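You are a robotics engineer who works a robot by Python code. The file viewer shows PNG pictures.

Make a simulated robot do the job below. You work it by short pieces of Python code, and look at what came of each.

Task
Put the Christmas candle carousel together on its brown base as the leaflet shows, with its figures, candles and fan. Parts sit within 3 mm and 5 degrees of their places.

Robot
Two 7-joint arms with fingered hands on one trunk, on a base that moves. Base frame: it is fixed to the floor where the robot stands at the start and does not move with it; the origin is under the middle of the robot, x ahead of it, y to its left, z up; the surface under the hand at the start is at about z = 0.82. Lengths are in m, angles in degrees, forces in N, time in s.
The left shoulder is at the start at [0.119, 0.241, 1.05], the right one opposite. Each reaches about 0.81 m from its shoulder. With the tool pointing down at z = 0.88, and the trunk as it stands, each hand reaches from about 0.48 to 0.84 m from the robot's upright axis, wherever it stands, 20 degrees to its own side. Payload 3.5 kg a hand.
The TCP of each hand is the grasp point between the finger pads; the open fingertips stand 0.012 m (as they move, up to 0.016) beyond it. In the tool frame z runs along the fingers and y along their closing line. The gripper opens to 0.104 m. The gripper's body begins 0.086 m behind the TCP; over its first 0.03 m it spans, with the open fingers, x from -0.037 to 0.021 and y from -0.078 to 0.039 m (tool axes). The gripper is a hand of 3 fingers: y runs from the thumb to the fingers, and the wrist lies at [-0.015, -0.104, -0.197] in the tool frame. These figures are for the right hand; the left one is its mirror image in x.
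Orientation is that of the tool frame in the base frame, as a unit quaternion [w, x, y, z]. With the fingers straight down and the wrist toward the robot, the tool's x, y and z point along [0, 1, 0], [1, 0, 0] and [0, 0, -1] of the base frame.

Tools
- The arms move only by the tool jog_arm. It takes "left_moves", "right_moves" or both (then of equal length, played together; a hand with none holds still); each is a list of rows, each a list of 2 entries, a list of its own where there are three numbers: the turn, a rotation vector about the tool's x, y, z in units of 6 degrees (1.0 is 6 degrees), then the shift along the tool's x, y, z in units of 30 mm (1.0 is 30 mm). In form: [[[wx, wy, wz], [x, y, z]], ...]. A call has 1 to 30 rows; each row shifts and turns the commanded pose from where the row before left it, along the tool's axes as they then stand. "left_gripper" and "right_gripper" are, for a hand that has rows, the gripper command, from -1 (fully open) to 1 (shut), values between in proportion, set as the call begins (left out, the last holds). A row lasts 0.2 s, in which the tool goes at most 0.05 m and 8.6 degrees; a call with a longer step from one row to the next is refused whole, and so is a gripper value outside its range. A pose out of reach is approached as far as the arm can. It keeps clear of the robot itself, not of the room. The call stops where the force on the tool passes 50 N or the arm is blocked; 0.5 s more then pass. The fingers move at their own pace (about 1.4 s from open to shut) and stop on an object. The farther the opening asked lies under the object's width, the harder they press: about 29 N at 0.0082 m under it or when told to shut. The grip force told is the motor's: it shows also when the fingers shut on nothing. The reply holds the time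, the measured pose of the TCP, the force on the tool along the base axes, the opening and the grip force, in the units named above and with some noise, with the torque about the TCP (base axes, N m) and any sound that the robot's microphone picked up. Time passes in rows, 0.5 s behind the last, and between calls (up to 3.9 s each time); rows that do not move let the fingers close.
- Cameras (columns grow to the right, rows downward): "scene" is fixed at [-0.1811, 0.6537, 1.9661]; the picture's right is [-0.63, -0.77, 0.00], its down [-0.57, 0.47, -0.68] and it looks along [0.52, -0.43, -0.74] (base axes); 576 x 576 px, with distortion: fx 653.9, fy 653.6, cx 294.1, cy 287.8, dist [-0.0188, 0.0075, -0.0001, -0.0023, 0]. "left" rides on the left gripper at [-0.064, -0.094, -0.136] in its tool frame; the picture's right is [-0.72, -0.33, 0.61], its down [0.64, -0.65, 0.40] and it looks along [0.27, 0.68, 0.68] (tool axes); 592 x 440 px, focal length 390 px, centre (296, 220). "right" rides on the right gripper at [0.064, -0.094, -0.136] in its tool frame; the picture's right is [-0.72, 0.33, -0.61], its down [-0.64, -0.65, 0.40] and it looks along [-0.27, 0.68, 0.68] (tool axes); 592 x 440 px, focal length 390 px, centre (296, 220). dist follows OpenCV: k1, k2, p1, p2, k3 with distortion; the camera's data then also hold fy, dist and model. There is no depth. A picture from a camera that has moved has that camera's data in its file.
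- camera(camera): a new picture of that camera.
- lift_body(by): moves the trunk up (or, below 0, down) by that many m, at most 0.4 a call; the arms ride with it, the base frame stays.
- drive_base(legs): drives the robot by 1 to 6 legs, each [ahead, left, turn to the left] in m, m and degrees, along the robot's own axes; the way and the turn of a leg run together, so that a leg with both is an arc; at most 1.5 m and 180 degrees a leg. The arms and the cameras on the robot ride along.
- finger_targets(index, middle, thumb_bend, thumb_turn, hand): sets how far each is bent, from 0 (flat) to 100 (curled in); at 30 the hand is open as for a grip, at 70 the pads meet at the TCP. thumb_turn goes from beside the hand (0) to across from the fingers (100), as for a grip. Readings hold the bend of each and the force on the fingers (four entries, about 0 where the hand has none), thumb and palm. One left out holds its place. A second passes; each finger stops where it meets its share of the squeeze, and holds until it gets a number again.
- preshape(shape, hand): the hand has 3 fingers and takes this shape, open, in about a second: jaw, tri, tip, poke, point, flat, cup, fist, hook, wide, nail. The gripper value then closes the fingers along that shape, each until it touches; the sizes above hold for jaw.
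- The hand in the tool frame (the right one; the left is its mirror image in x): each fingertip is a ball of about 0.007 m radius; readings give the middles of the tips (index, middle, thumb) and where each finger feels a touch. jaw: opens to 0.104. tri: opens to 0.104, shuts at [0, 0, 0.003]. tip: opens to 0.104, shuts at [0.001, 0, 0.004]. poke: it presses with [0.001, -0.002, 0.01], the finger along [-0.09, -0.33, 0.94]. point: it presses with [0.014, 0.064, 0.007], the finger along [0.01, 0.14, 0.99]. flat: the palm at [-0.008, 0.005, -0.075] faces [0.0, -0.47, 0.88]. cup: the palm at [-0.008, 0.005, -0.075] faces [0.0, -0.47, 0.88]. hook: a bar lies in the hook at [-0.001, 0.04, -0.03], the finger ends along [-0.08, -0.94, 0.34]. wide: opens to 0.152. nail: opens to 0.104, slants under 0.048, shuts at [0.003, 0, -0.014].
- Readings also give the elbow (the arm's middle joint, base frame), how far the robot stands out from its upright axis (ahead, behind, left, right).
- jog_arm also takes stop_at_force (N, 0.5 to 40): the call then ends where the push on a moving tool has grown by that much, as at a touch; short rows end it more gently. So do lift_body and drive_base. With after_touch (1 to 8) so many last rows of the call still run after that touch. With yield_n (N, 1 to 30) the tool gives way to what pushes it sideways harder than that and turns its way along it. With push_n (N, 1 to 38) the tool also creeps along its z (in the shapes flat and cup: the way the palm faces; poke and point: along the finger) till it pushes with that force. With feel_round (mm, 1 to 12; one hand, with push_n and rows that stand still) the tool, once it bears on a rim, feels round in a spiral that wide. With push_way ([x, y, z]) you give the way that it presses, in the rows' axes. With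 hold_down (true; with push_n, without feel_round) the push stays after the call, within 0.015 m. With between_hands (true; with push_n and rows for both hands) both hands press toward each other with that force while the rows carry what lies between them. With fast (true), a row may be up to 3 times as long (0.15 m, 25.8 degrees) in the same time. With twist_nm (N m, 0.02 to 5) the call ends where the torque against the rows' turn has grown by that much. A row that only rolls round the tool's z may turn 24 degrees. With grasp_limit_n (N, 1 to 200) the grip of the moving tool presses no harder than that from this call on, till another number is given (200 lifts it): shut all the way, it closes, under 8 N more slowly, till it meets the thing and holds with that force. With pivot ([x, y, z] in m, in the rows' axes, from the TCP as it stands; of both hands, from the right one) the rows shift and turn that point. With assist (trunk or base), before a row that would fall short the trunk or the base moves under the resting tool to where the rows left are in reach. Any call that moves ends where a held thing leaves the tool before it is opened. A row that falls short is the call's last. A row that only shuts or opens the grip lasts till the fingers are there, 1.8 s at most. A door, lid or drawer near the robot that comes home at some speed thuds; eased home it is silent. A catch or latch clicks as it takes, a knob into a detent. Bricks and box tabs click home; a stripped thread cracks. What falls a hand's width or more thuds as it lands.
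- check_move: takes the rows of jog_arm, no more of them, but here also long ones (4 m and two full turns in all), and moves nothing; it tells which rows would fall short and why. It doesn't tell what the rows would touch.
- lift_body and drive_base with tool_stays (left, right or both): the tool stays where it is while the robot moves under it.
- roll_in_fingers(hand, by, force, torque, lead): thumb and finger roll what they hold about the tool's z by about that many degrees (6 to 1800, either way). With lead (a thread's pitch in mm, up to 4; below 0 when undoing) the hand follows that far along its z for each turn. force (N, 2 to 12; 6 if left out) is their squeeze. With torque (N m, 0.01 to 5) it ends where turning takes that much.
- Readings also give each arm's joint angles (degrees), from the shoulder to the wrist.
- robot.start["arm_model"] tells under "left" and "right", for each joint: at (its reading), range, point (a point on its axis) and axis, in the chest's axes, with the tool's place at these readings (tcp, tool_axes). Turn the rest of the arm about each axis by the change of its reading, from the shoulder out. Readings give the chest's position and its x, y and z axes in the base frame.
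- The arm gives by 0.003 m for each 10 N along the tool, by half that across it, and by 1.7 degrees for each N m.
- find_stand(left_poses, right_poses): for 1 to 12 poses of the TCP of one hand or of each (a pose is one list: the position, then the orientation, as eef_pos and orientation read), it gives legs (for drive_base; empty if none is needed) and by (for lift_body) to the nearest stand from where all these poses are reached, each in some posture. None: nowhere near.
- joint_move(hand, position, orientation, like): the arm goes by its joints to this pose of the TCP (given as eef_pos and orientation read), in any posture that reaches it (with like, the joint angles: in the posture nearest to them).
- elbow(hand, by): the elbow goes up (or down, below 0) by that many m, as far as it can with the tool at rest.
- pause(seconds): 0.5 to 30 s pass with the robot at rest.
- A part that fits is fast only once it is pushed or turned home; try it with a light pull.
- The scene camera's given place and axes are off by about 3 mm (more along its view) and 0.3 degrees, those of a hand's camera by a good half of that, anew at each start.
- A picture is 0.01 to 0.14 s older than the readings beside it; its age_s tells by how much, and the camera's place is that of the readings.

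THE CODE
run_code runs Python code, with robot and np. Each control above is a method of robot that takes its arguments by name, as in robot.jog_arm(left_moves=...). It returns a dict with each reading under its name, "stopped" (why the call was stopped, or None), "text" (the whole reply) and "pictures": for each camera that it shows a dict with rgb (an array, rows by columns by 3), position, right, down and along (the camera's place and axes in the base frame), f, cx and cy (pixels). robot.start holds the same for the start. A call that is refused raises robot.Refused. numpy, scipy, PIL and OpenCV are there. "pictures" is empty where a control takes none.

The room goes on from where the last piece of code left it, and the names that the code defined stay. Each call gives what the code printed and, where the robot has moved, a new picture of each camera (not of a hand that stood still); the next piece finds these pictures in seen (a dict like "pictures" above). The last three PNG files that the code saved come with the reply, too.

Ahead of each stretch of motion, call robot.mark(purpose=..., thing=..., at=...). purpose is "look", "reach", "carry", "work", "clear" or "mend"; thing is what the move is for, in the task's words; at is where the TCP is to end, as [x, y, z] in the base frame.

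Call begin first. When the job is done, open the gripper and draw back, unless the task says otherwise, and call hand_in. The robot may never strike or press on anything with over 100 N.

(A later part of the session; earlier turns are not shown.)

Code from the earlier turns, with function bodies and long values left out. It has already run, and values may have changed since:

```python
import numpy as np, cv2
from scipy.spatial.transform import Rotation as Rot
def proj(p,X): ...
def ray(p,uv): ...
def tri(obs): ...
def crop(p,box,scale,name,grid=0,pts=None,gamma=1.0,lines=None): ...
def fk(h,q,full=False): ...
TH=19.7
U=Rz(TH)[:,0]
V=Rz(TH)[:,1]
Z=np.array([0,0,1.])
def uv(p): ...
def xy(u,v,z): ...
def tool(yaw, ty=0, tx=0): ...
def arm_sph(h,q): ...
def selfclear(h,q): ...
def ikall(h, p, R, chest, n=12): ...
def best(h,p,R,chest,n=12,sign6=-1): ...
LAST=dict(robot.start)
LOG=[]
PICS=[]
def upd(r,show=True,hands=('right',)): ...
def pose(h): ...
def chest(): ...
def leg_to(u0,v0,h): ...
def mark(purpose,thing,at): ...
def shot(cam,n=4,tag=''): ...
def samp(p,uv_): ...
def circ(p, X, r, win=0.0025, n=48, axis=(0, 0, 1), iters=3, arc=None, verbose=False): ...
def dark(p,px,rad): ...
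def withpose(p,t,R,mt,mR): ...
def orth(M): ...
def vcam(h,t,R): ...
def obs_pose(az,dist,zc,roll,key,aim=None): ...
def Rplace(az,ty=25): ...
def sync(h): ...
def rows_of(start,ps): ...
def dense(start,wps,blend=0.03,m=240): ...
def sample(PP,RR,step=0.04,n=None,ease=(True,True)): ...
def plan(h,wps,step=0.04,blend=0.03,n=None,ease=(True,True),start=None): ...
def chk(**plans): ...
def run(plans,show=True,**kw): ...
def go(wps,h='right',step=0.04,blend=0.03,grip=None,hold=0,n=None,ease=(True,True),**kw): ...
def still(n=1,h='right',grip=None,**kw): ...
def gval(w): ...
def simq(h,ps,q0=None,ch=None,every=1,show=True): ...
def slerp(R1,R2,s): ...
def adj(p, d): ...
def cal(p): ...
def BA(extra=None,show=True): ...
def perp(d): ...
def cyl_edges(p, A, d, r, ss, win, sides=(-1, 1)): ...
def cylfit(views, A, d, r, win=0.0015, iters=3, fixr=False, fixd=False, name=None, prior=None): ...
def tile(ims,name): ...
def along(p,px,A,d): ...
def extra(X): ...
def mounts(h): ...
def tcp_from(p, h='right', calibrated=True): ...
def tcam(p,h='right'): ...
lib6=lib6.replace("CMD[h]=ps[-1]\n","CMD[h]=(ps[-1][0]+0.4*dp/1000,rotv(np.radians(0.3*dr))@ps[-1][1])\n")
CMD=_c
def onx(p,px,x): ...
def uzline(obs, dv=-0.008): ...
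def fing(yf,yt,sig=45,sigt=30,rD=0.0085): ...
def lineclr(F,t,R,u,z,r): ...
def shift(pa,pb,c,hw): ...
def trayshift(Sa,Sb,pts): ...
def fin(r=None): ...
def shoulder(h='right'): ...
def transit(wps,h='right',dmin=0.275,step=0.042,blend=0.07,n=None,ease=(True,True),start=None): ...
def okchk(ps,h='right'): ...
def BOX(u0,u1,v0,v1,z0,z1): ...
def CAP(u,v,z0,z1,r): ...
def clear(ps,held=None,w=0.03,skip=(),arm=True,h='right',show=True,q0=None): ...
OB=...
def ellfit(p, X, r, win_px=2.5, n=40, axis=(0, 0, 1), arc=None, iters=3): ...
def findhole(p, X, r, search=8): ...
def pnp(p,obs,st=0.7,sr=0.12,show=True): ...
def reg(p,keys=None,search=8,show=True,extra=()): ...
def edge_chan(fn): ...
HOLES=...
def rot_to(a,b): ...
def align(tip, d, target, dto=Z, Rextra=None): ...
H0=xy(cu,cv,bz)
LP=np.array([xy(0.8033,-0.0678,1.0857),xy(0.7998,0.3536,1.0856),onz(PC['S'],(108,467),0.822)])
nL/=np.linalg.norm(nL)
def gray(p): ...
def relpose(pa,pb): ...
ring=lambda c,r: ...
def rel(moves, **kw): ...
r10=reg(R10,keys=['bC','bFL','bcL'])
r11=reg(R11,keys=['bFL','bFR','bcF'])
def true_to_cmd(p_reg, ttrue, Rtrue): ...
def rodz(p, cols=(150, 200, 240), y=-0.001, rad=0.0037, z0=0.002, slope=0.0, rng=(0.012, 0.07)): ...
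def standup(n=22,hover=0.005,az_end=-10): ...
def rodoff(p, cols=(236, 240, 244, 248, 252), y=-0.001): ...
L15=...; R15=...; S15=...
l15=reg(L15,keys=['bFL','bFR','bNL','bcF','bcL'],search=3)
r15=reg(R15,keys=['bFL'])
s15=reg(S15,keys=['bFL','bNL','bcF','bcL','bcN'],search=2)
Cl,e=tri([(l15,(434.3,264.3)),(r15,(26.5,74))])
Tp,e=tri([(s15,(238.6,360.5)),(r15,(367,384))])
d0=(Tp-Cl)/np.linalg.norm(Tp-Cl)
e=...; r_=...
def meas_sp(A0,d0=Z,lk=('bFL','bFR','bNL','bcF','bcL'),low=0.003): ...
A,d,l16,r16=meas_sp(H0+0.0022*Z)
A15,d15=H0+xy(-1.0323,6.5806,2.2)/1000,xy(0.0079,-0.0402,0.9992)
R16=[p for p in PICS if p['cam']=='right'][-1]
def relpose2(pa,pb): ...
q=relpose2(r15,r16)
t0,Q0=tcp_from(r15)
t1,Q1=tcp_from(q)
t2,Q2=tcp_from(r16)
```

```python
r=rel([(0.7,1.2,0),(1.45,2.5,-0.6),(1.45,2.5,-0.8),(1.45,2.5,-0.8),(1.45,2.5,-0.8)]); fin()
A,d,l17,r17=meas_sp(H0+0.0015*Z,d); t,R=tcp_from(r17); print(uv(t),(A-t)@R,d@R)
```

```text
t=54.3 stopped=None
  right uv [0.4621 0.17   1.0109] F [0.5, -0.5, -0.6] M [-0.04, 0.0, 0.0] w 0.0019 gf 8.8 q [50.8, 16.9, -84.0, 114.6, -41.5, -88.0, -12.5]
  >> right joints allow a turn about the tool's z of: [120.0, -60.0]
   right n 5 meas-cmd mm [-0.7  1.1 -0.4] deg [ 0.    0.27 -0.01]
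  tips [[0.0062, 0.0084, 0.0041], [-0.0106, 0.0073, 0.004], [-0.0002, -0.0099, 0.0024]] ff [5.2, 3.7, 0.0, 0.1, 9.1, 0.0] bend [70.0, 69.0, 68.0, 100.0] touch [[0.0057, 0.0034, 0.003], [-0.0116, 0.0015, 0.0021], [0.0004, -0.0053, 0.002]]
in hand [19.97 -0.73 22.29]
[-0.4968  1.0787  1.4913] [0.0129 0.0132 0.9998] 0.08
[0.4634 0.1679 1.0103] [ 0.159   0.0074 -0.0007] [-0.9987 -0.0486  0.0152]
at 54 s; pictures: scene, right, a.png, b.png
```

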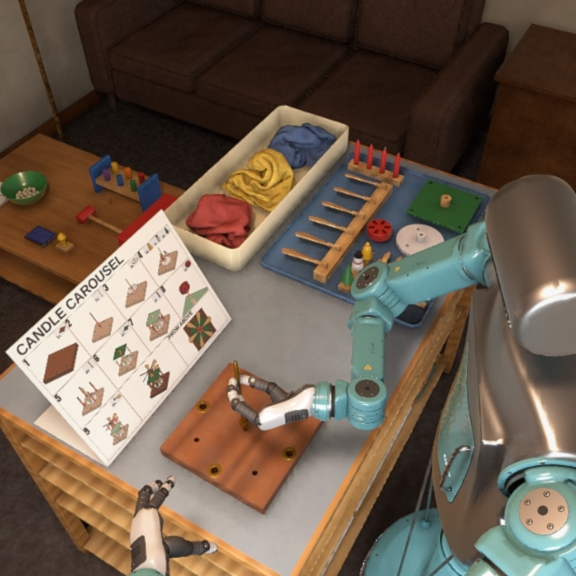

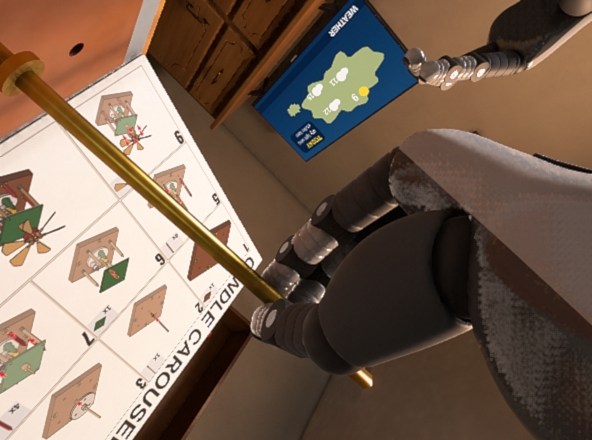

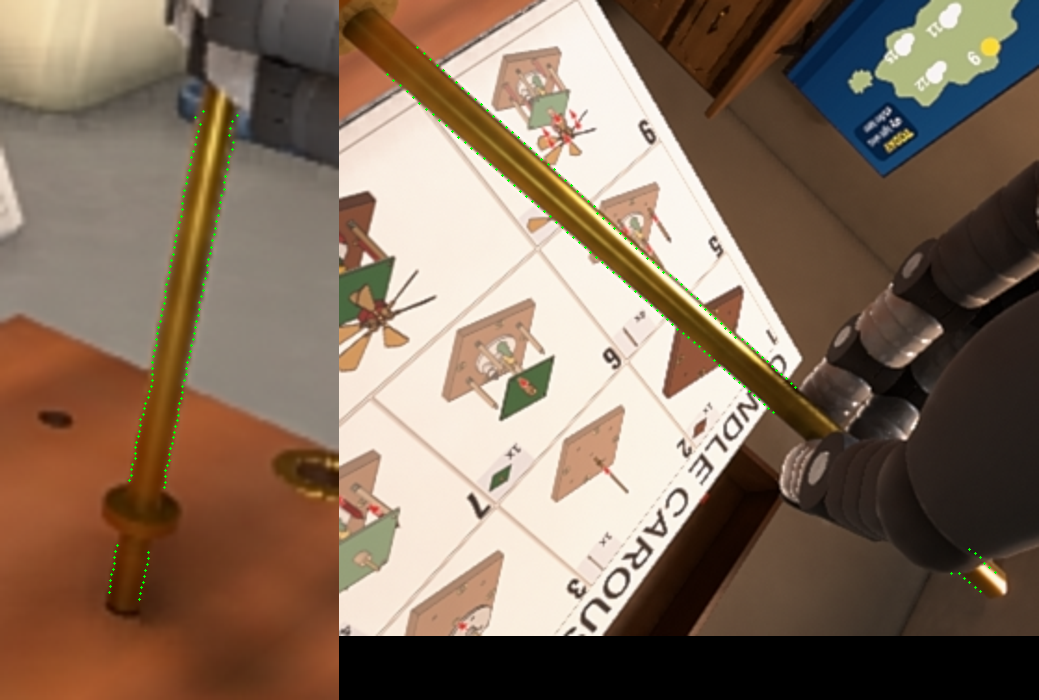

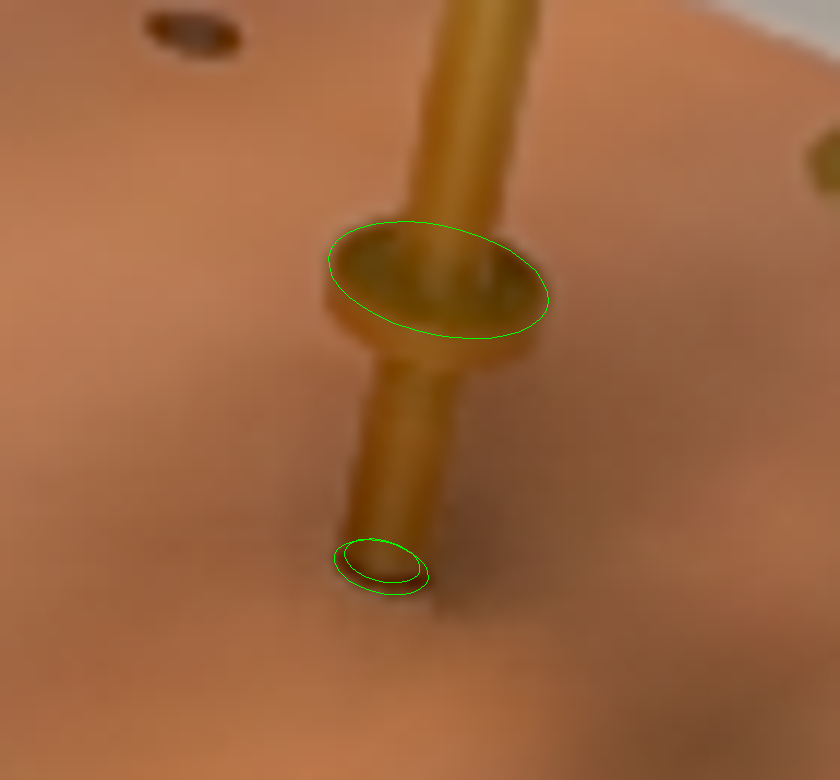

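```python
est=[relpose2(r15,r17),relpose2(r16,r17),r17,relpose2(r10,r17)]
for q in est:
    A_,d_,_,e=cylfit([(l17,[(0.003,0.017),(0.036,0.13)]),(q,[(0.04,0.145),(0.208,0.218)])],A,d,0.0038,win=0.0013,iters=4,fixr=True); print(uv(A_-H0)*1000,uv(d_),round(e,2),'FL res',(proj(q,HOLES['bFL'][0])[0]-findhole(q,*HOLES['bFL'])[0]).round(2))
for lg in LOG[-3:]:
    tp,tR=fk('right',lg['right_joint angles']); cR=orth(np.array(lg['chest axes']).T); print(uv(np.array(lg['chest position'])+cR@(tp+tR@np.array([0.159,0.0074,-0.0007]))))
```

```text
[-0.5166  1.1251  1.4909] [0.0129 0.0131 0.9998] 0.08 FL res [-0.2 -0.2]
[-0.4641  1.0142  1.4917] [0.0126 0.0137 0.9998] 0.08 FL res [-0.22 -0.01]
[-0.4968  1.0787  1.4913] [0.0129 0.0132 0.9998] 0.08 FL res [-0.05 -0.02]
[-0.6791  1.4444  1.4895] [0.0168 0.0053 0.9998] 0.09 FL res [-2.27 -0.75]
[0.4607 0.1708 0.8515]
[0.4613 0.1646 0.8512]
[0.4622 0.1682 0.8514]
at 54 s; pictures: none, as the robot has not moved
```

```python
def fkpose(lg=None,h='right'):
    lg=lg or LAST; tp,tR=fk(h,lg[h+'_joint angles']); cR=orth(np.array(lg['chest axes']).T); return np.array(lg['chest position'])+cR@tp,cR@tR
def fkpt(P,lg=None): t,R=fkpose(lg); return t+R@np.array(P)
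Pt=[0.159,0.0074,-0.0007]; p0=fkpt(Pt)
r=rel([(0.5,-1.05,0),(0.5,-1.05,0)]+[(0.5,-1.05,-0.6*k) for k in range(1,11)],stop_at_force=1.8); fin(); print(uv(fkpt(Pt)-p0)*1000)
A,d,l18,r18=meas_sp(H0+uv(fkpt(Pt)-p0)[2]*Z+0.0015*Z,d,low=0.008)
```

```text
t=57.0 stopped=None
  right uv [0.4631 0.1691 1.0032] F [-0.3, -0.3, -0.5] M [0.03, 0.04, -0.02] w 0.0028 gf 9.0 q [50.2, 17.3, -84.4, 114.0, -42.2, -87.5, -11.7]
  >> right joints allow a turn about the tool's z of: [120.0, -60.0]
   right n 12 meas-cmd mm [ 0.1  0.8 -1.9] deg [ 0.    0.19 -0.01]
  tips [[0.0062, 0.0084, 0.0041], [-0.0113, 0.0066, 0.0036], [-0.0002, -0.0099, 0.0024]] ff [5.5, 3.8, 0.0, 0.1, 9.1, 0.1] bend [70.0, 70.0, 68.0, 100.0] touch [[0.0065, 0.0031, 0.0019], [-0.0112, 0.0023, 0.0033], [-0.0004, -0.0051, 0.002]]
[ 0.5107 -2.4522 -7.1022]
in hand [20.26 -1.16 22.41]
[ 0.2419  0.0566 -5.606 ] [0.008  0.0071 0.9999] 0.07
at 57 s; pictures: scene, right, a.png, b.png
```

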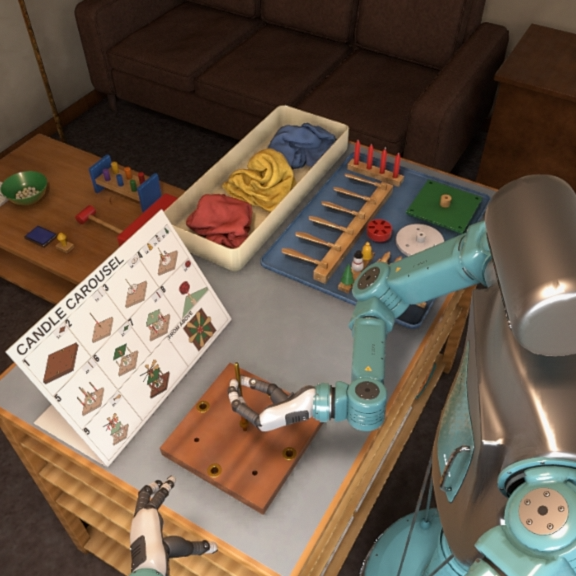

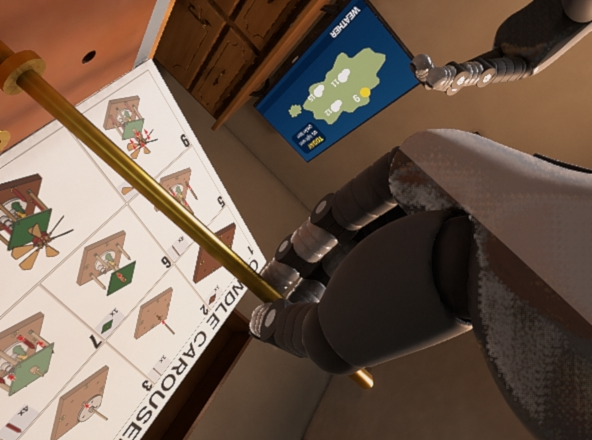

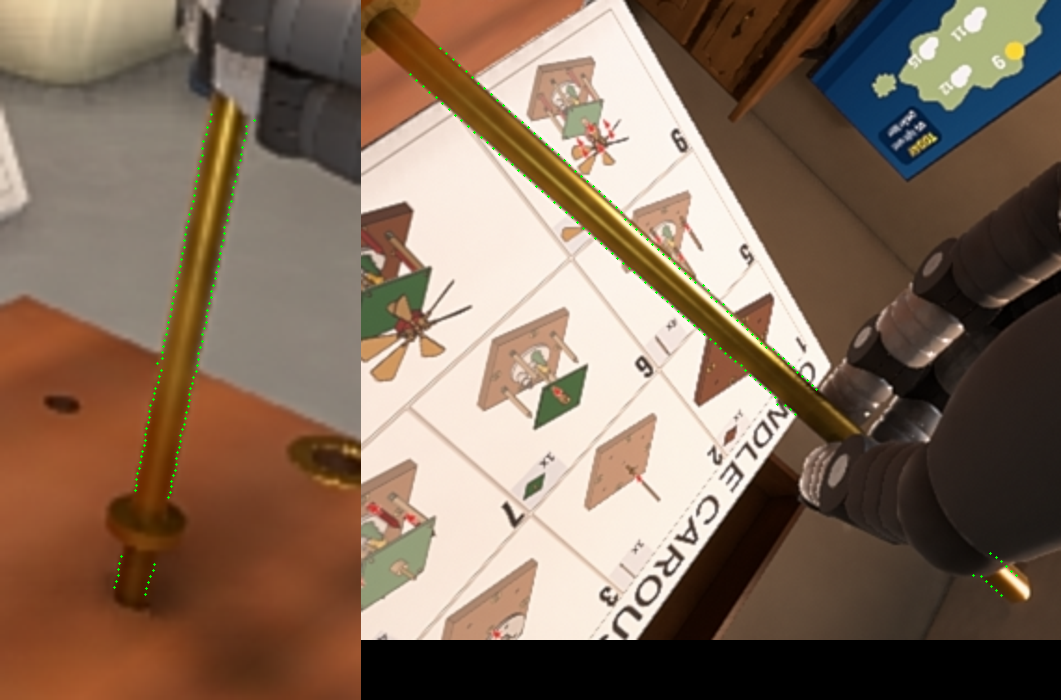

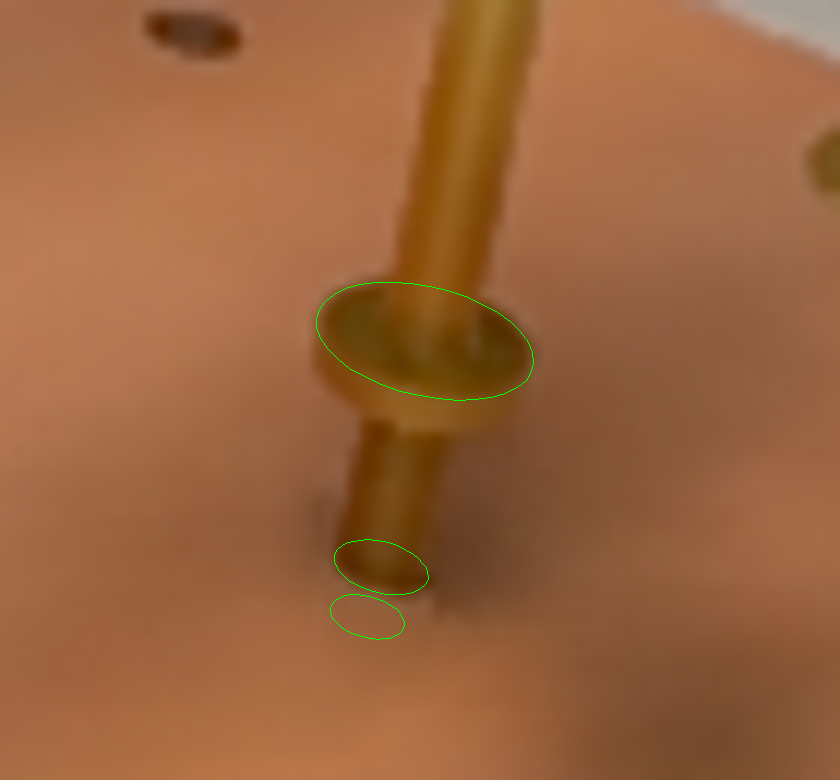

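```python
p0=fkpt(Pt)
r=rel([(-1.2*min(1,k/4),-1.0*min(1,k/4),-1.2*k) for k in range(1,19)],stop_at_force=2.5); fin(); dz=uv(fkpt(Pt)-p0)[2]; print(uv(fkpt(Pt)-p0)*1000)
R19=shot('right',3); L19=shot('left',5); l19=reg(L19,keys=['bFL','bFR','bNL','bcF','bcL'],search=3,show=False); print(rodoff(R19))
A2=H0+(dz-0.0056)*Z
crop(l19,(400,240,470,305),12,'b.png',gamma=0.7,lines=[proj(l19,ring(H0,0.004)),proj(l19,ring(A2+0.0297*Z,0.009))])
```

```text
t=61.0 stopped=stopped in row 17 (right hand): the force on the tool changed by as much as was asked; the commanded pose now lies on the row's line, as far along as the tool got
  right uv [0.4625 0.1681 0.9886] F [0.7, -0.2, 0.6] M [0.04, -0.03, -0.02] w 0.0031 gf 8.8 q [48.7, 17.4, -85.3, 111.9, -44.2, -86.3, -9.6]
  >> right joints allow a turn about the tool's z of: [110.0, -70.0] | stopped in row 17 (right hand): the force on the tool changed by as much as was asked; the commanded pose now lies on the row's line, as far along as the tool got
   right n 18 meas-cmd mm [0.7 0.5 5.8] deg [ 0.    0.13 -0.  ]
   (resync)
  tips [[0.0062, 0.0084, 0.0041], [-0.0113, 0.0066, 0.0036], [-0.0002, -0.0099, 0.0024]] ff [5.5, 4.0, 0.0, 0.1, 9.1, 0.0] bend [70.0, 70.0, 68.0, 100.0] touch [[0.0056, 0.0025, 0.0014], [-0.0111, 0.002, 0.0029], [-0.0004, -0.004, 0.0018]]
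[ -0.8433  -0.6215 -16.3805]
[20.67 -1.75 23.49]
at 61 s; pictures: scene, right, b.png
```

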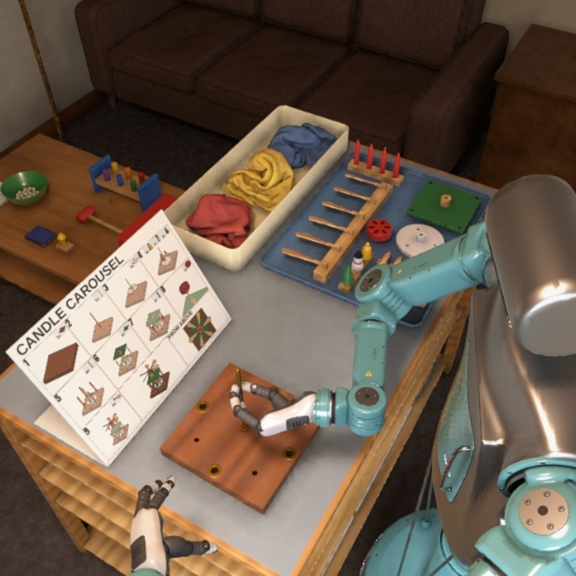

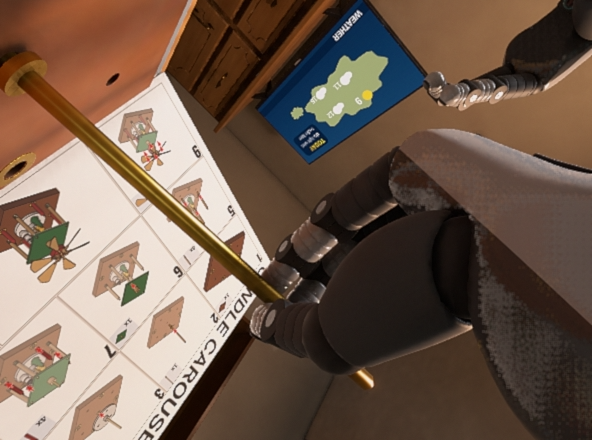

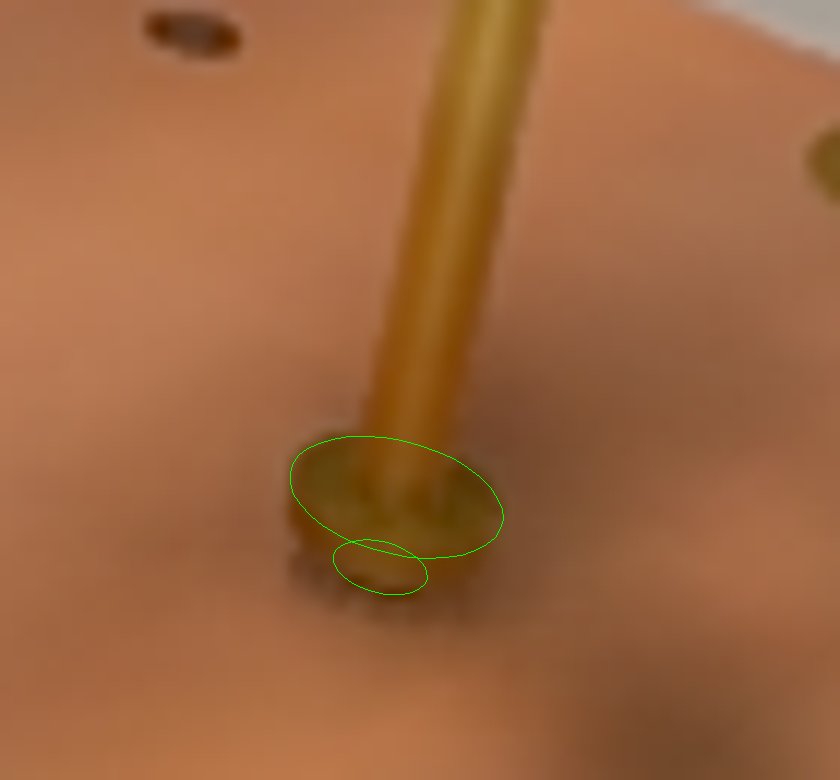

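```python
mark('work','spindle',CMD['right'][0]-0.003*Z)
p0=fkpt(Pt)
r=rel([(0,0,0)]+[(0,0,-0.8*k) for k in range(1,6)]+[(0,0,-4)]*2,grasp_limit_n=15); fin(); print(uv(fkpt(Pt)-p0)*1000,r.get('right_mean force'))
R20=shot('right',3); L20=shot('left',5); print(rodoff(R20),'collar px shift in left',shift(L19,L20,(433,282),10),'in right',shift(R19,R20,(25,74),18))
tile([crop(L19,(410,255,455,300),12,None,gamma=0.7),crop(L20,(410,255,455,300),12,None,gamma=0.7),crop(R20,(0,40,70,110),8,None,gamma=0.7)],'a.png')
```

```text
t=62.7 stopped=None
  right uv [0.4628 0.1678 0.9863] F [-0.1, 0.3, 6.3] M [0.01, -0.03, 0.02] w 0.0022 gf 15.2 q [48.5, 17.4, -85.4, 111.4, -44.8, -85.9, -9.1]
  >> right joints allow a turn about the tool's z of: [110.0, -70.0]
   right n 8 meas-cmd mm [ 0.2 -0.3  1.7] deg [ 0.37 -0.38  0.01]
  tips [[0.0062, 0.0084, 0.0041], [-0.012, 0.0063, 0.0043], [-0.0006, -0.0093, 0.0023]] ff [8.5, 5.5, 0.1, 0.0, 13.8, 0.1] bend [70.0, 70.0, 69.0, 100.0] touch [[0.0061, 0.0028, 0.0025], [-0.0118, 0.0019, 0.0028], [-0.0008, -0.0052, 0.002]]
[ 1.0781  0.895  -1.3823] [-0.18, 0.11, 6.25]
[20.89 -2.07 22.68] collar px shift in left [-0.2503  0.1198] in right [0.6043 2.4373]
at 63 s; pictures: scene, a.png
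```

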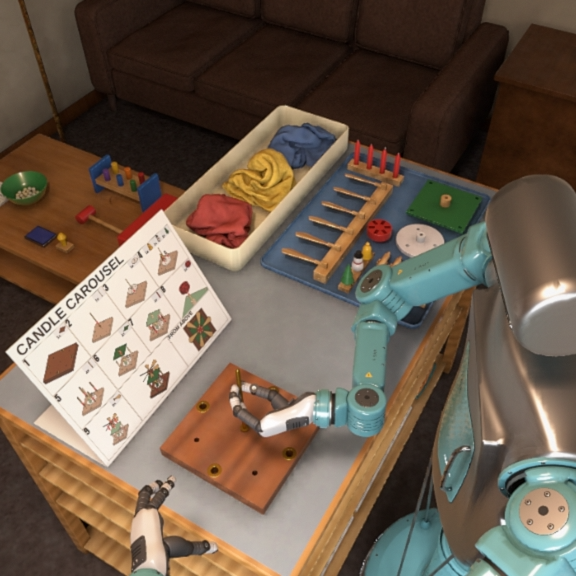

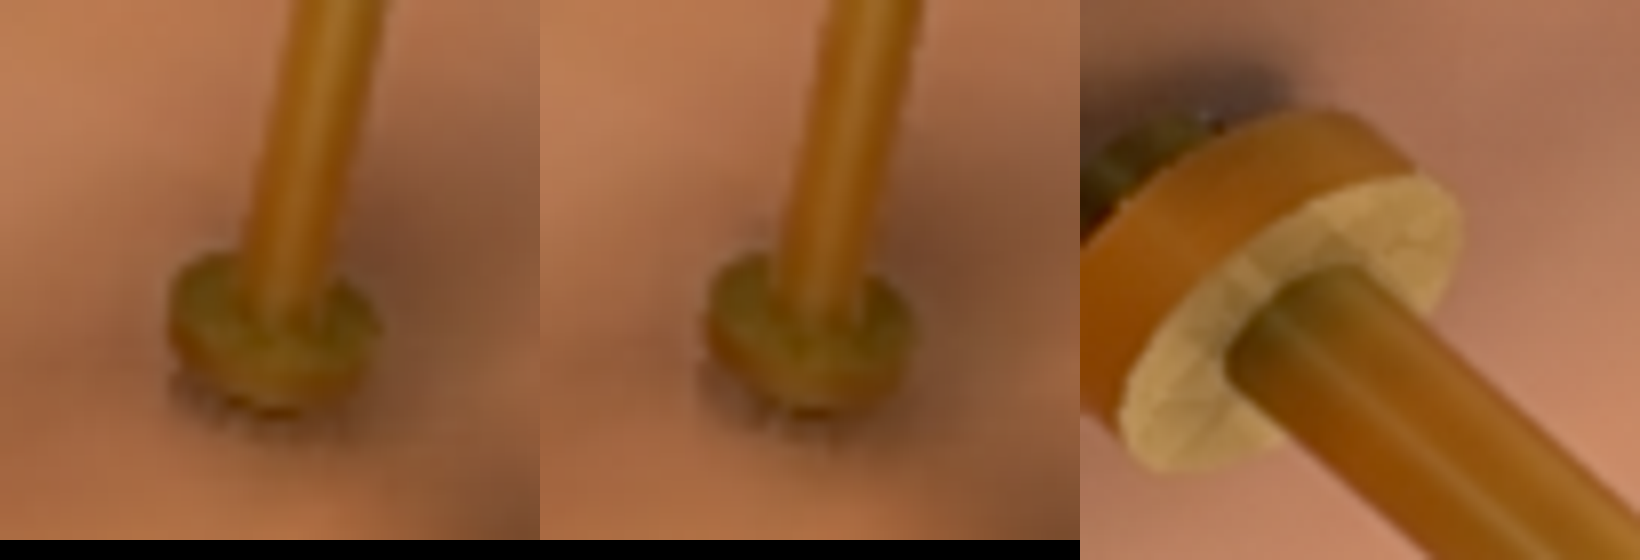

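```python
p0=fkpt(Pt)
r=rel([(0,0,-1),(0,0,-2),(0,0,-3),(0,0,-3.5),(0,0,-3.5),(0,0,-3.5)],grasp_limit_n=19); fin(); print(uv(fkpt(Pt)-p0)*1000,r.get('right_mean force'))
L21=shot('left',5); print('collar px shift in left',shift(L20,L21,(433,282),10))
r=rel([(0,0,2),(0,0,4),(0,0,6),(0,0,7.5),(0,0,8),(0,0,8),(0,0,8)],stop_at_force=18); fin(); print(uv(fkpt(Pt)-p0)*1000,r.get('right_mean force'))
L22=shot('left',5); print('collar px shift in left',shift(L20,L22,(433,282),10))
tile([crop(p,(410,255,455,300),12,None,gamma=0.7) for p in (L20,L21,L22)],'a.png')
```

```text
t=64.2 stopped=None
  right uv [0.4633 0.1683 0.9862] F [-0.5, 0.6, 9.4] M [0.03, -0.07, 0.03] w 0.0009 gf 19.4 q [48.4, 17.4, -85.5, 111.1, -45.2, -85.6, -8.7]
  >> right joints allow a turn about the tool's z of: [110.0, -70.0]
   right n 6 meas-cmd mm [0.7 0.3 4.4] deg [ 0.41 -0.31  0.  ]
   (resync)
  tips [[0.007, 0.0073, 0.0041], [-0.012, 0.0063, 0.0043], [-0.0006, -0.0093, 0.0023]] ff [11.3, 6.3, 0.1, 0.1, 17.2, 0.0] bend [70.0, 70.0, 69.0, 100.0] touch [[0.0078, 0.0027, 0.0026], [-0.0117, 0.0021, 0.003], [-0.0016, -0.0047, 0.0018]]
[ 1.2059  0.5802 -0.2742] [0.19, 0.43, 10.91]
collar px shift in left [-0.2157  0.0757]
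t=65.8 stopped=None
  right uv [0.4632 0.1669 0.9879] F [-0.6, -0.7, -0.2] M [0.0, 0.02, 0.0] w 0.0013 gf 18.8 q [48.5, 17.4, -85.1, 111.9, -44.3, -86.1, -9.7]
  >> right joints allow a turn about the tool's z of: [110.0, -70.0]
   right n 7 meas-cmd mm [-0.2 -1.3 -6.3] deg [ 0.11  0.11 -0.09]
   (resync)
  tips [[0.0059, 0.0072, 0.0039], [-0.0111, 0.0073, 0.0037], [-0.0004, -0.01, 0.0034]] ff [11.3, 6.1, 0.0, 0.0, 17.1, 0.0] bend [70.0, 70.0, 69.0, 100.0] touch [[0.0072, 0.0026, 0.0027], [-0.011, 0.0017, 0.0028], [0.0001, -0.0052, 0.0014]]
[ 0.1424 -2.2703  0.9833] [-0.05, -0.46, -0.95]
collar px shift in left [0.6431 0.0261]
at 66 s; pictures: scene, a.png
```

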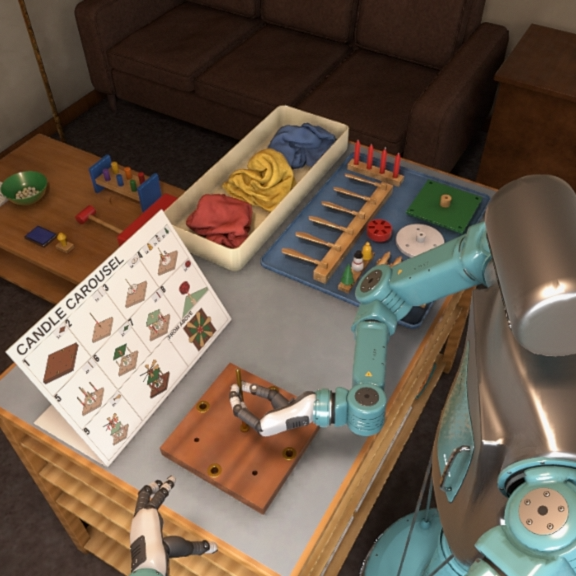

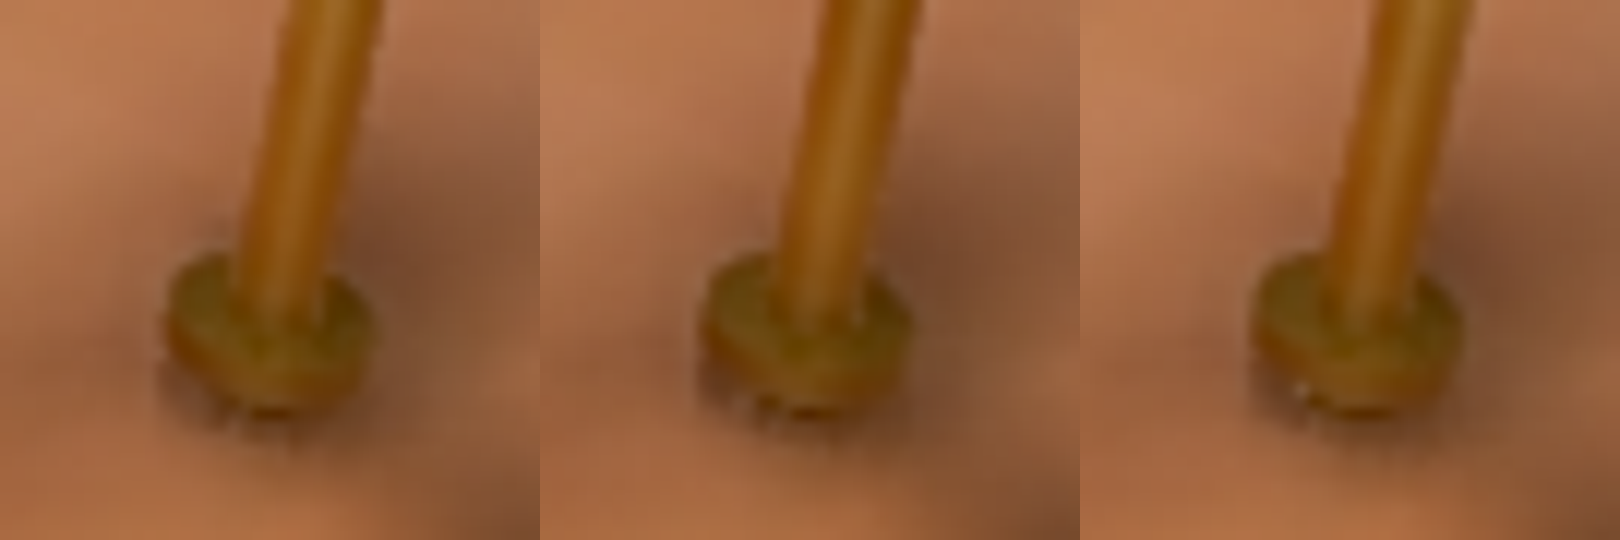

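```python
lib6=lib6.replace("""        CMD[h]=(ps[-1][0]+0.4*dp/1000,rotv(np.radians(0.3*dr))@ps[-1][1])
        if r.get('stopped') or kw.get('push_n') or kw.get('yield_n') or np.linalg.norm(dp)>4: CMD[h]=(p,R if (np.linalg.norm(dr)>0.7) else ps[-1][1]); print('   (resync)')""",
"""        g=0.0 if np.linalg.norm(r[h+'_ft_force'])>2.8 else 0.25
        CMD[h]=(ps[-1][0]+g*dp/1000,rotv(np.radians(g*dr))@ps[-1][1])
        if r.get('stopped') or kw.get('push_n') or kw.get('yield_n') or (np.linalg.norm(dp)>5 and g>0): CMD[h]=(p,R if (np.linalg.norm(dr)>0.7) else ps[-1][1]); print('   (resync)')""")
lib6=lib6.replace("p,R=pose(h); dp=","p,R=mpose(h); dp=")
lib6+='''
def mpose(h='right'):
    # joint readings and TCP reading together
    p,R=pose(h); p2,R2=fkpose(None,h); return 0.35*p+0.65*p2,slerp(R,R2,0.65)
'''
open('lib6.py','w').write(lib6); _c=CMD; exec(lib6); CMD=_c
p0=fkpt(Pt)
r=rel([(0,0,1),(0,0,2),(0,0,2.5),(0,0,2.5),(0,0,2.5)],stop_at_force=4); fin(); print(uv(fkpt(Pt)-p0)*1000,r.get('right_mean force'))
L23=shot('left',5); print('collar px shift in left',shift(L22,L23,(433,282),10))
```

```text
t=67.0 stopped=None
  right uv [0.4616 0.1674 0.9906] F [-0.5, 0.2, -0.6] M [-0.02, -0.01, -0.02] w 0.0013 gf 19.1 q [48.7, 17.4, -84.9, 112.2, -44.1, -86.2, -10.1]
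  >> right joints allow a turn about the tool's z of: [110.0, -70.0]
   right n 5 meas-cmd mm [-0.2 -0.1 -0.4] deg [ 0.01  0.08 -0.07]
  tips [[0.0059, 0.0072, 0.0039], [-0.0111, 0.0073, 0.0037], [-0.0004, -0.01, 0.0034]] ff [11.2, 6.1, 0.0, 0.0, 17.3, 0.0] bend [70.0, 70.0, 69.0, 100.0] touch [[0.0071, 0.0028, 0.0028], [-0.0111, 0.0014, 0.0025], [-0.0004, -0.005, 0.0023]]
[0.835  0.1002 2.9848] [-0.18, -0.25, -0.87]
collar px shift in left [ 0.074  -1.2609]
at 67 s; pictures: scene
```

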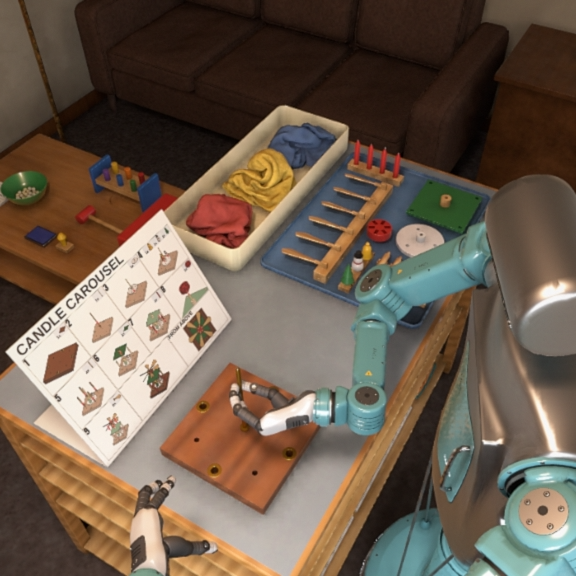

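```python
r=rel([(0,0,-1.5),(0,0,-3),(0,0,-3.3)],grasp_limit_n=8,show=False)
mark('clear','spindle',CMD['right'][0]-0.06*CMD['right'][1][:,2])
t,R=CMD['right']; r=run({'right':[(t,R),(t,R),(t-0.004*R[:,2],R),(t-0.012*R[:,2],R),(t-0.022*R[:,2],R)]},right_gripper=gval(0.036)); fin()
R24=shot('right',3); L24=shot('left',5); S24=shot('scene',5)
l24=reg(L24,keys=['bFL','bFR','bNL','bcF','bcL'],search=3); r24=reg(R24,keys=['bFL','bcF','bcL'])
crop(r24,(0,0,592,440),2,'a.png',grid=20); crop(l24,(400,40,540,310),4,'b.png',grid=10)
print('FR depth',[ (dd,proj(r11,HOLES['bFR'][0]-dd*Z)[0].round(1)) for dd in (0,0.015,0.022,0.026)])
crop(r11,(80,285,130,335),14,'c.png',gamma=0.5,lines=[proj(r11,ring(HOLES['bFR'][0]-dd*Z,0.005)) for dd in (0.022,)])
```

```text
t=70.7 stopped=None
  right uv [0.4406 0.1721 0.9875] F [-0.8, -0.9, -0.4] M [0.0, -0.01, -0.04] w 0.0354 gf 0.1 q [47.0, 15.2, -86.2, 112.7, -46.4, -88.7, -11.2]
  >> right joints allow a turn about the tool's z of: [110.0, -60.0]
   right n 5 meas-cmd mm [-0.   0.   0.5] deg [ 0.03  0.07 -0.03]
  tips [[0.0054, 0.0251, 0.004], [-0.0108, 0.0257, 0.0044], [-0.0009, -0.0253, 0.0026]] ff [0.0, 0.1, 0.0, 0.0, 0.0, 0.0] bend [56.0, 56.0, 56.0, 100.0] touch None
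  ['bFL', 'bFR', 'bNL', 'bcF', 'bcL']  pnp left 5 [-0.18  0.87  0.18 -0.15 -0.04  0.1 ] res [0.1 0.1 0.1 0.3 0.4]
  ['bFL', 'bcF']  pnp right 2 [-0.58 -0.27 -0.94  0.07 -0.14 -0.03] res [0.1 0.3]
FR depth [(0, array([103. , 307.6])), (0.015, array([ 98. , 313.6])), (0.022, array([ 95.9, 316.2])), (0.026, array([ 94.8, 317.5]))]
at 71 s; pictures: scene, right, a.png, b.png, c.png
```

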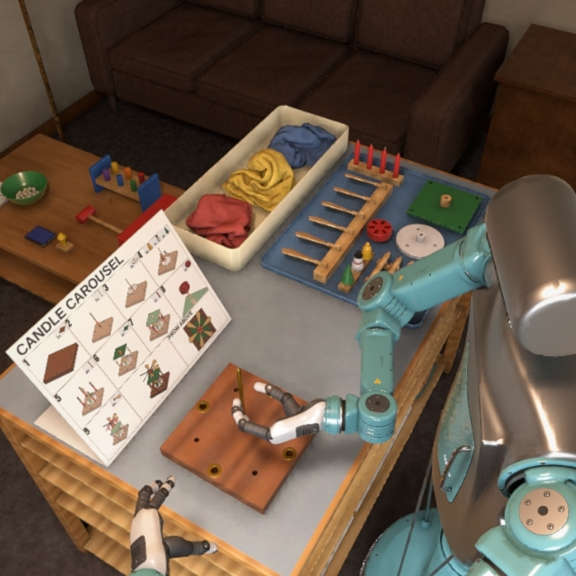

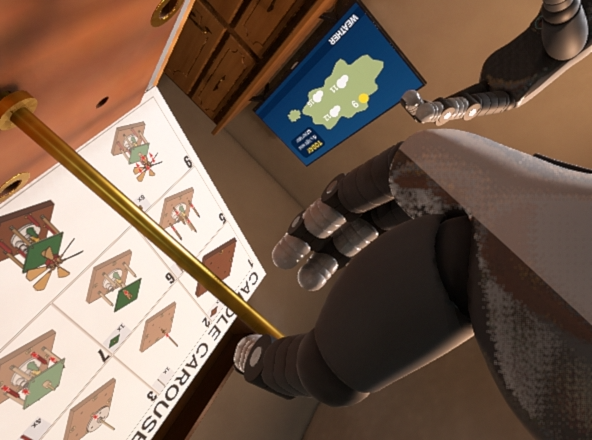

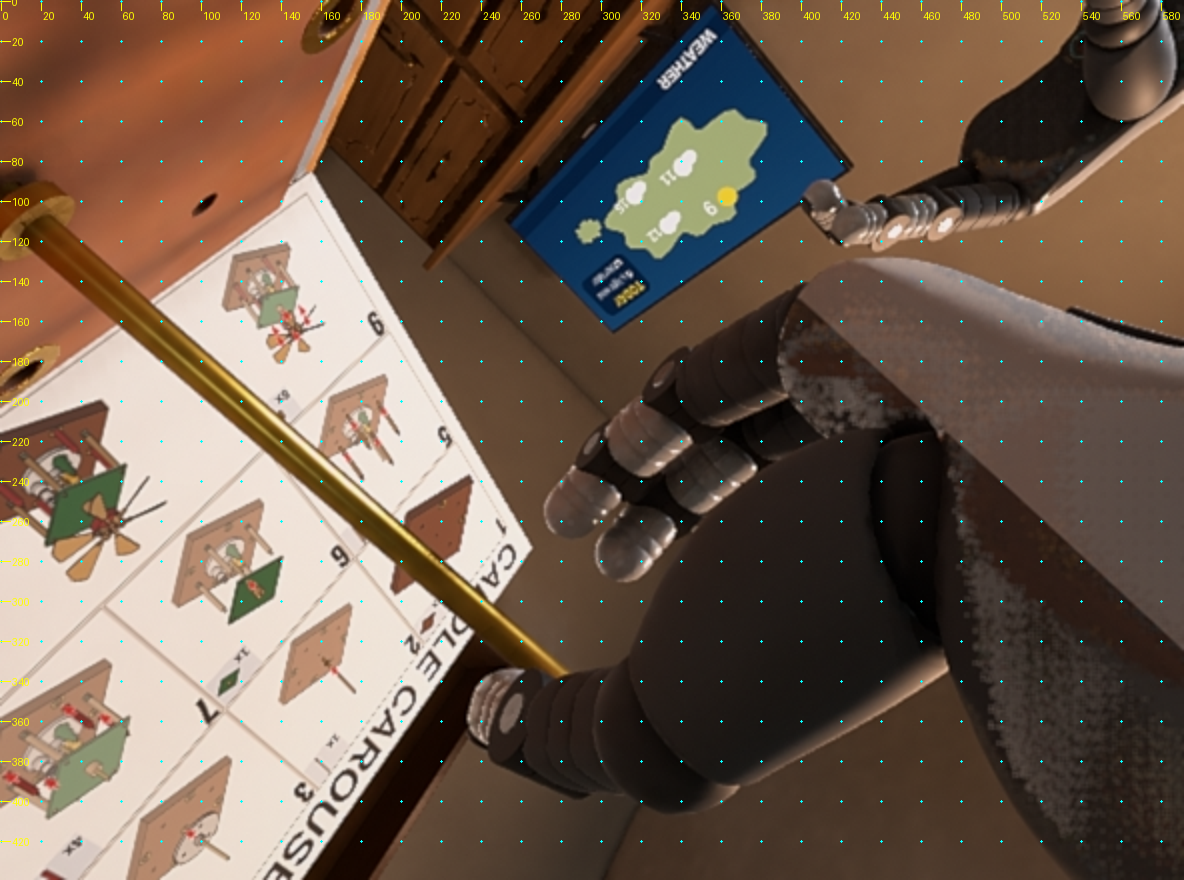

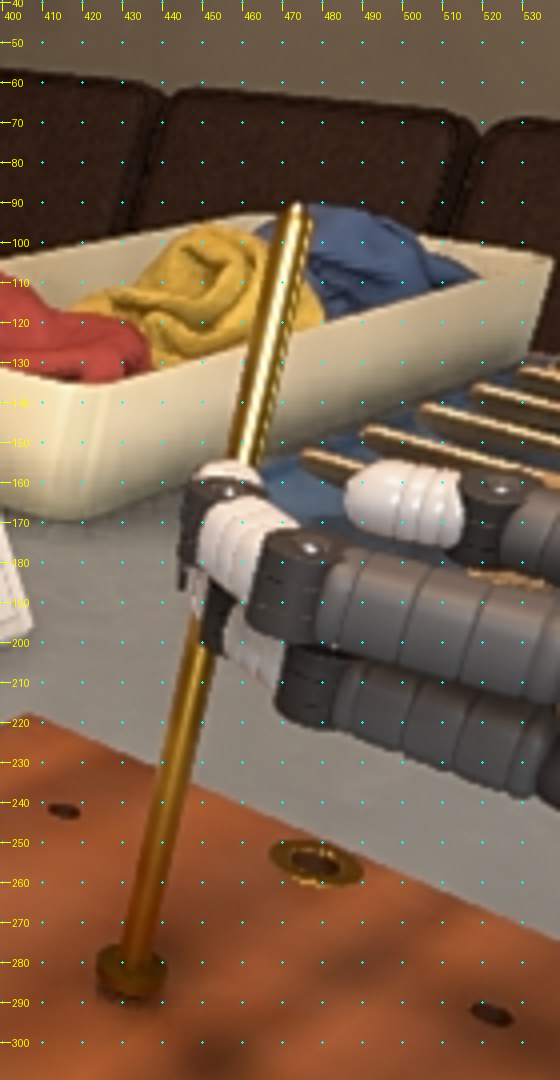

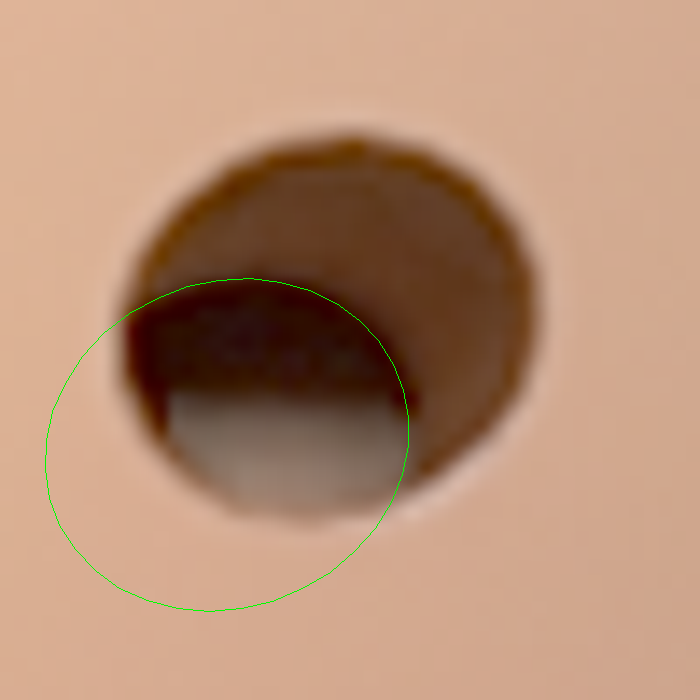

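```python
A,d,r_,e=cylfit([(l24,[(0.015,0.09),(0.145,0.19)]),(r24,[(0.02,0.135)])],H0,Z+0.005*U,0.0038,win=0.0013,iters=6,fixr=True,name='a.png'); print(uv(A-H0)*1000,uv(d),e)
s=along(l24,(473.8,91),A,d); SPT=A+s*d; print(s,uv(SPT-H0)*1000); SPA,SPD=A,d
OB['spindle']=('c',H0,SPT,0.004)
s24=cal(S24); DC=xy(0.3938-0.0023,-0.5186,0.835)
for psi in (-60,-15,0,15,30,45,60):
    R=tool(TH+psi,25); print(psi,[round(best('right',p,R,chest())[0]) for p in (DC+0.012*Z,H0+0.235*Z,H0+0.12*Z,H0+0.03*Z)])
```

```text
[ 0.0831 -0.2478 -0.0004] [0.001  0.0006 1.    ] 0.088064346892991
0.20061479033052587 [  0.285   -0.1188 200.6142]
-60 [32, -99, -99, 1]
-15 [35, 26, 24, 27]
0 [35, 25, 26, 33]
15 [30, 25, 27, 34]
30 [30, 29, 31, 35]
45 [16, 35, 35, 35]
60 [-99, 35, 35, 35]
at 71 s; pictures: a.png
```

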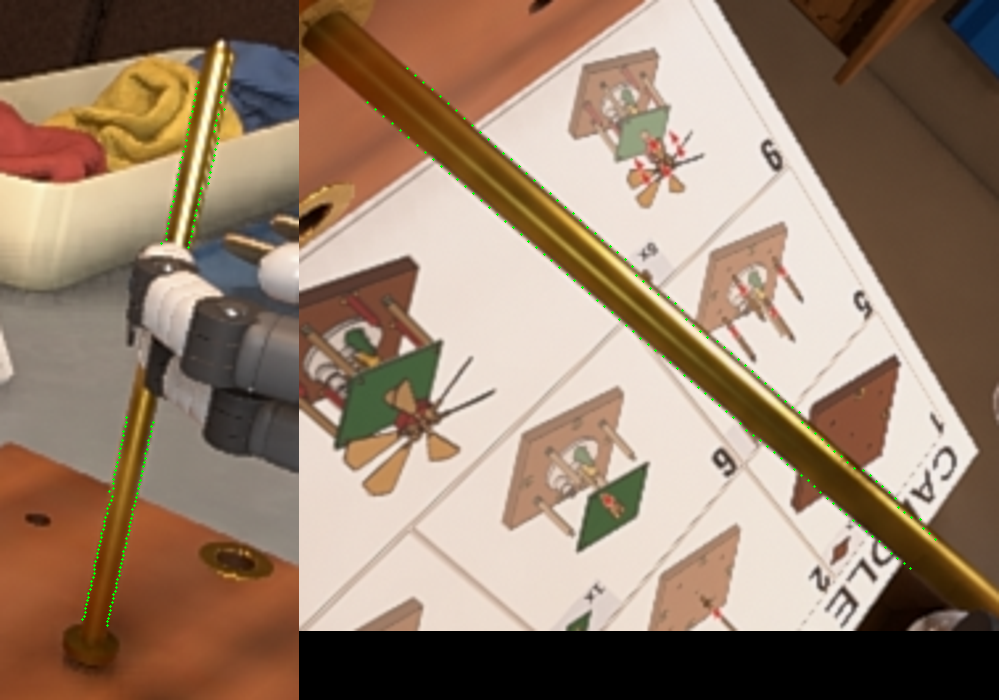

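```python
Rd_=tool(TH+25,25); GD=np.array([-0.0022,-0.0005,0.0025])
gpd=DC+0.0112*Z-Rd_@GD
t,R1=CMD['right']
wp=[(t-0.012*R1[:,2]-0.015*V,R1),(xy(0.44,0.07,0.99),slerp(R1,Rd_,0.1)),(xy(0.54,-0.12,0.99),slerp(R1,Rd_,0.5)),(xy(0.49,-0.38,0.97),slerp(R1,Rd_,0.9)),(gpd+0.06*Z,Rd_),(gpd+0.022*Z,Rd_)]
ps=transit(wp,blend=0.04); ps+=[ps[-1]]; simq('right',ps,every=4); dm=clear(ps,w=0.036); ok=okchk(ps); print(len(ps))
if ok and dm>0.003:
    mark('reach','disc',gpd)
    r=run({'right':ps},right_gripper=gval(0.036)); fin()
    R25=shot('right',4); S25=shot('scene',5)
    crop(R25,(60,100,460,440),3,'a.png',grid=20)
```

```text
0 [0.432 0.158 0.987] [ 46.  17. -87. 116. -48. -90. -12.] err 0.000 self 0.079 elbow [ 0.33 -0.17  0.99]
4 [0.486 0.05  0.99 ] [ 43.  37. -72. 134. -29. -88.   3.] err 0.000 self 0.096 elbow [ 0.34 -0.27  1.01]
8 [ 0.561 -0.07   0.99 ] [ 39.  66. -49. 134.   7. -66.  24.] err 0.000 self 0.164 elbow [ 0.32 -0.39  1.11]
12 [ 0.528 -0.209  0.983] [ 31. 108. -51. 132.  21. -24.  59.] err 0.000 self 0.174 elbow [ 0.23 -0.46  1.29]
16 [ 0.496 -0.349  0.972] [ 16. 123. -62. 106.  30.  27.  74.] err 0.000 self 0.160 elbow [ 0.23 -0.43  1.36]
20 [ 0.418 -0.48   0.926] [ 13. 112. -83.  76.  31.  61.  77.] err 0.000 self 0.171 elbow [ 0.24 -0.45  1.3 ]
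24 [ 0.392 -0.518  0.871] [ 13.  99. -92.  57.  35.  71.  77.] err 0.000 self 0.179 elbow [ 0.25 -0.46  1.23]
clear: hand-spindle 13@1, hand-disc 15@23, hand-tray 20@23, hand-table 33@23, hand-hub 47@23, hand-tree 60@14
25
t=75.8 stopped=None
  right uv [ 0.39   -0.5166  0.8702] F [0.7, 0.0, -0.3] M [0.0, -0.01, 0.04] w 0.0354 gf 0.1 q [10.3, 98.5, -90.6, 56.9, 35.6, 71.3, 76.1]
  >> right joints allow a turn about the tool's z of: [110.0, -20.0]
   right n 25 meas-cmd mm [-1.4  1.2 -1.6] deg [ 0.18 -0.01  0.06]
  tips [[0.0054, 0.0251, 0.004], [-0.0108, 0.0257, 0.0044], [-0.0009, -0.0253, 0.0026]] ff [0.1, 0.1, 0.0, 0.0, 0.0, 0.0] bend [56.0, 56.0, 56.0, 100.0] touch None
at 76 s; pictures: scene, right, a.png
```

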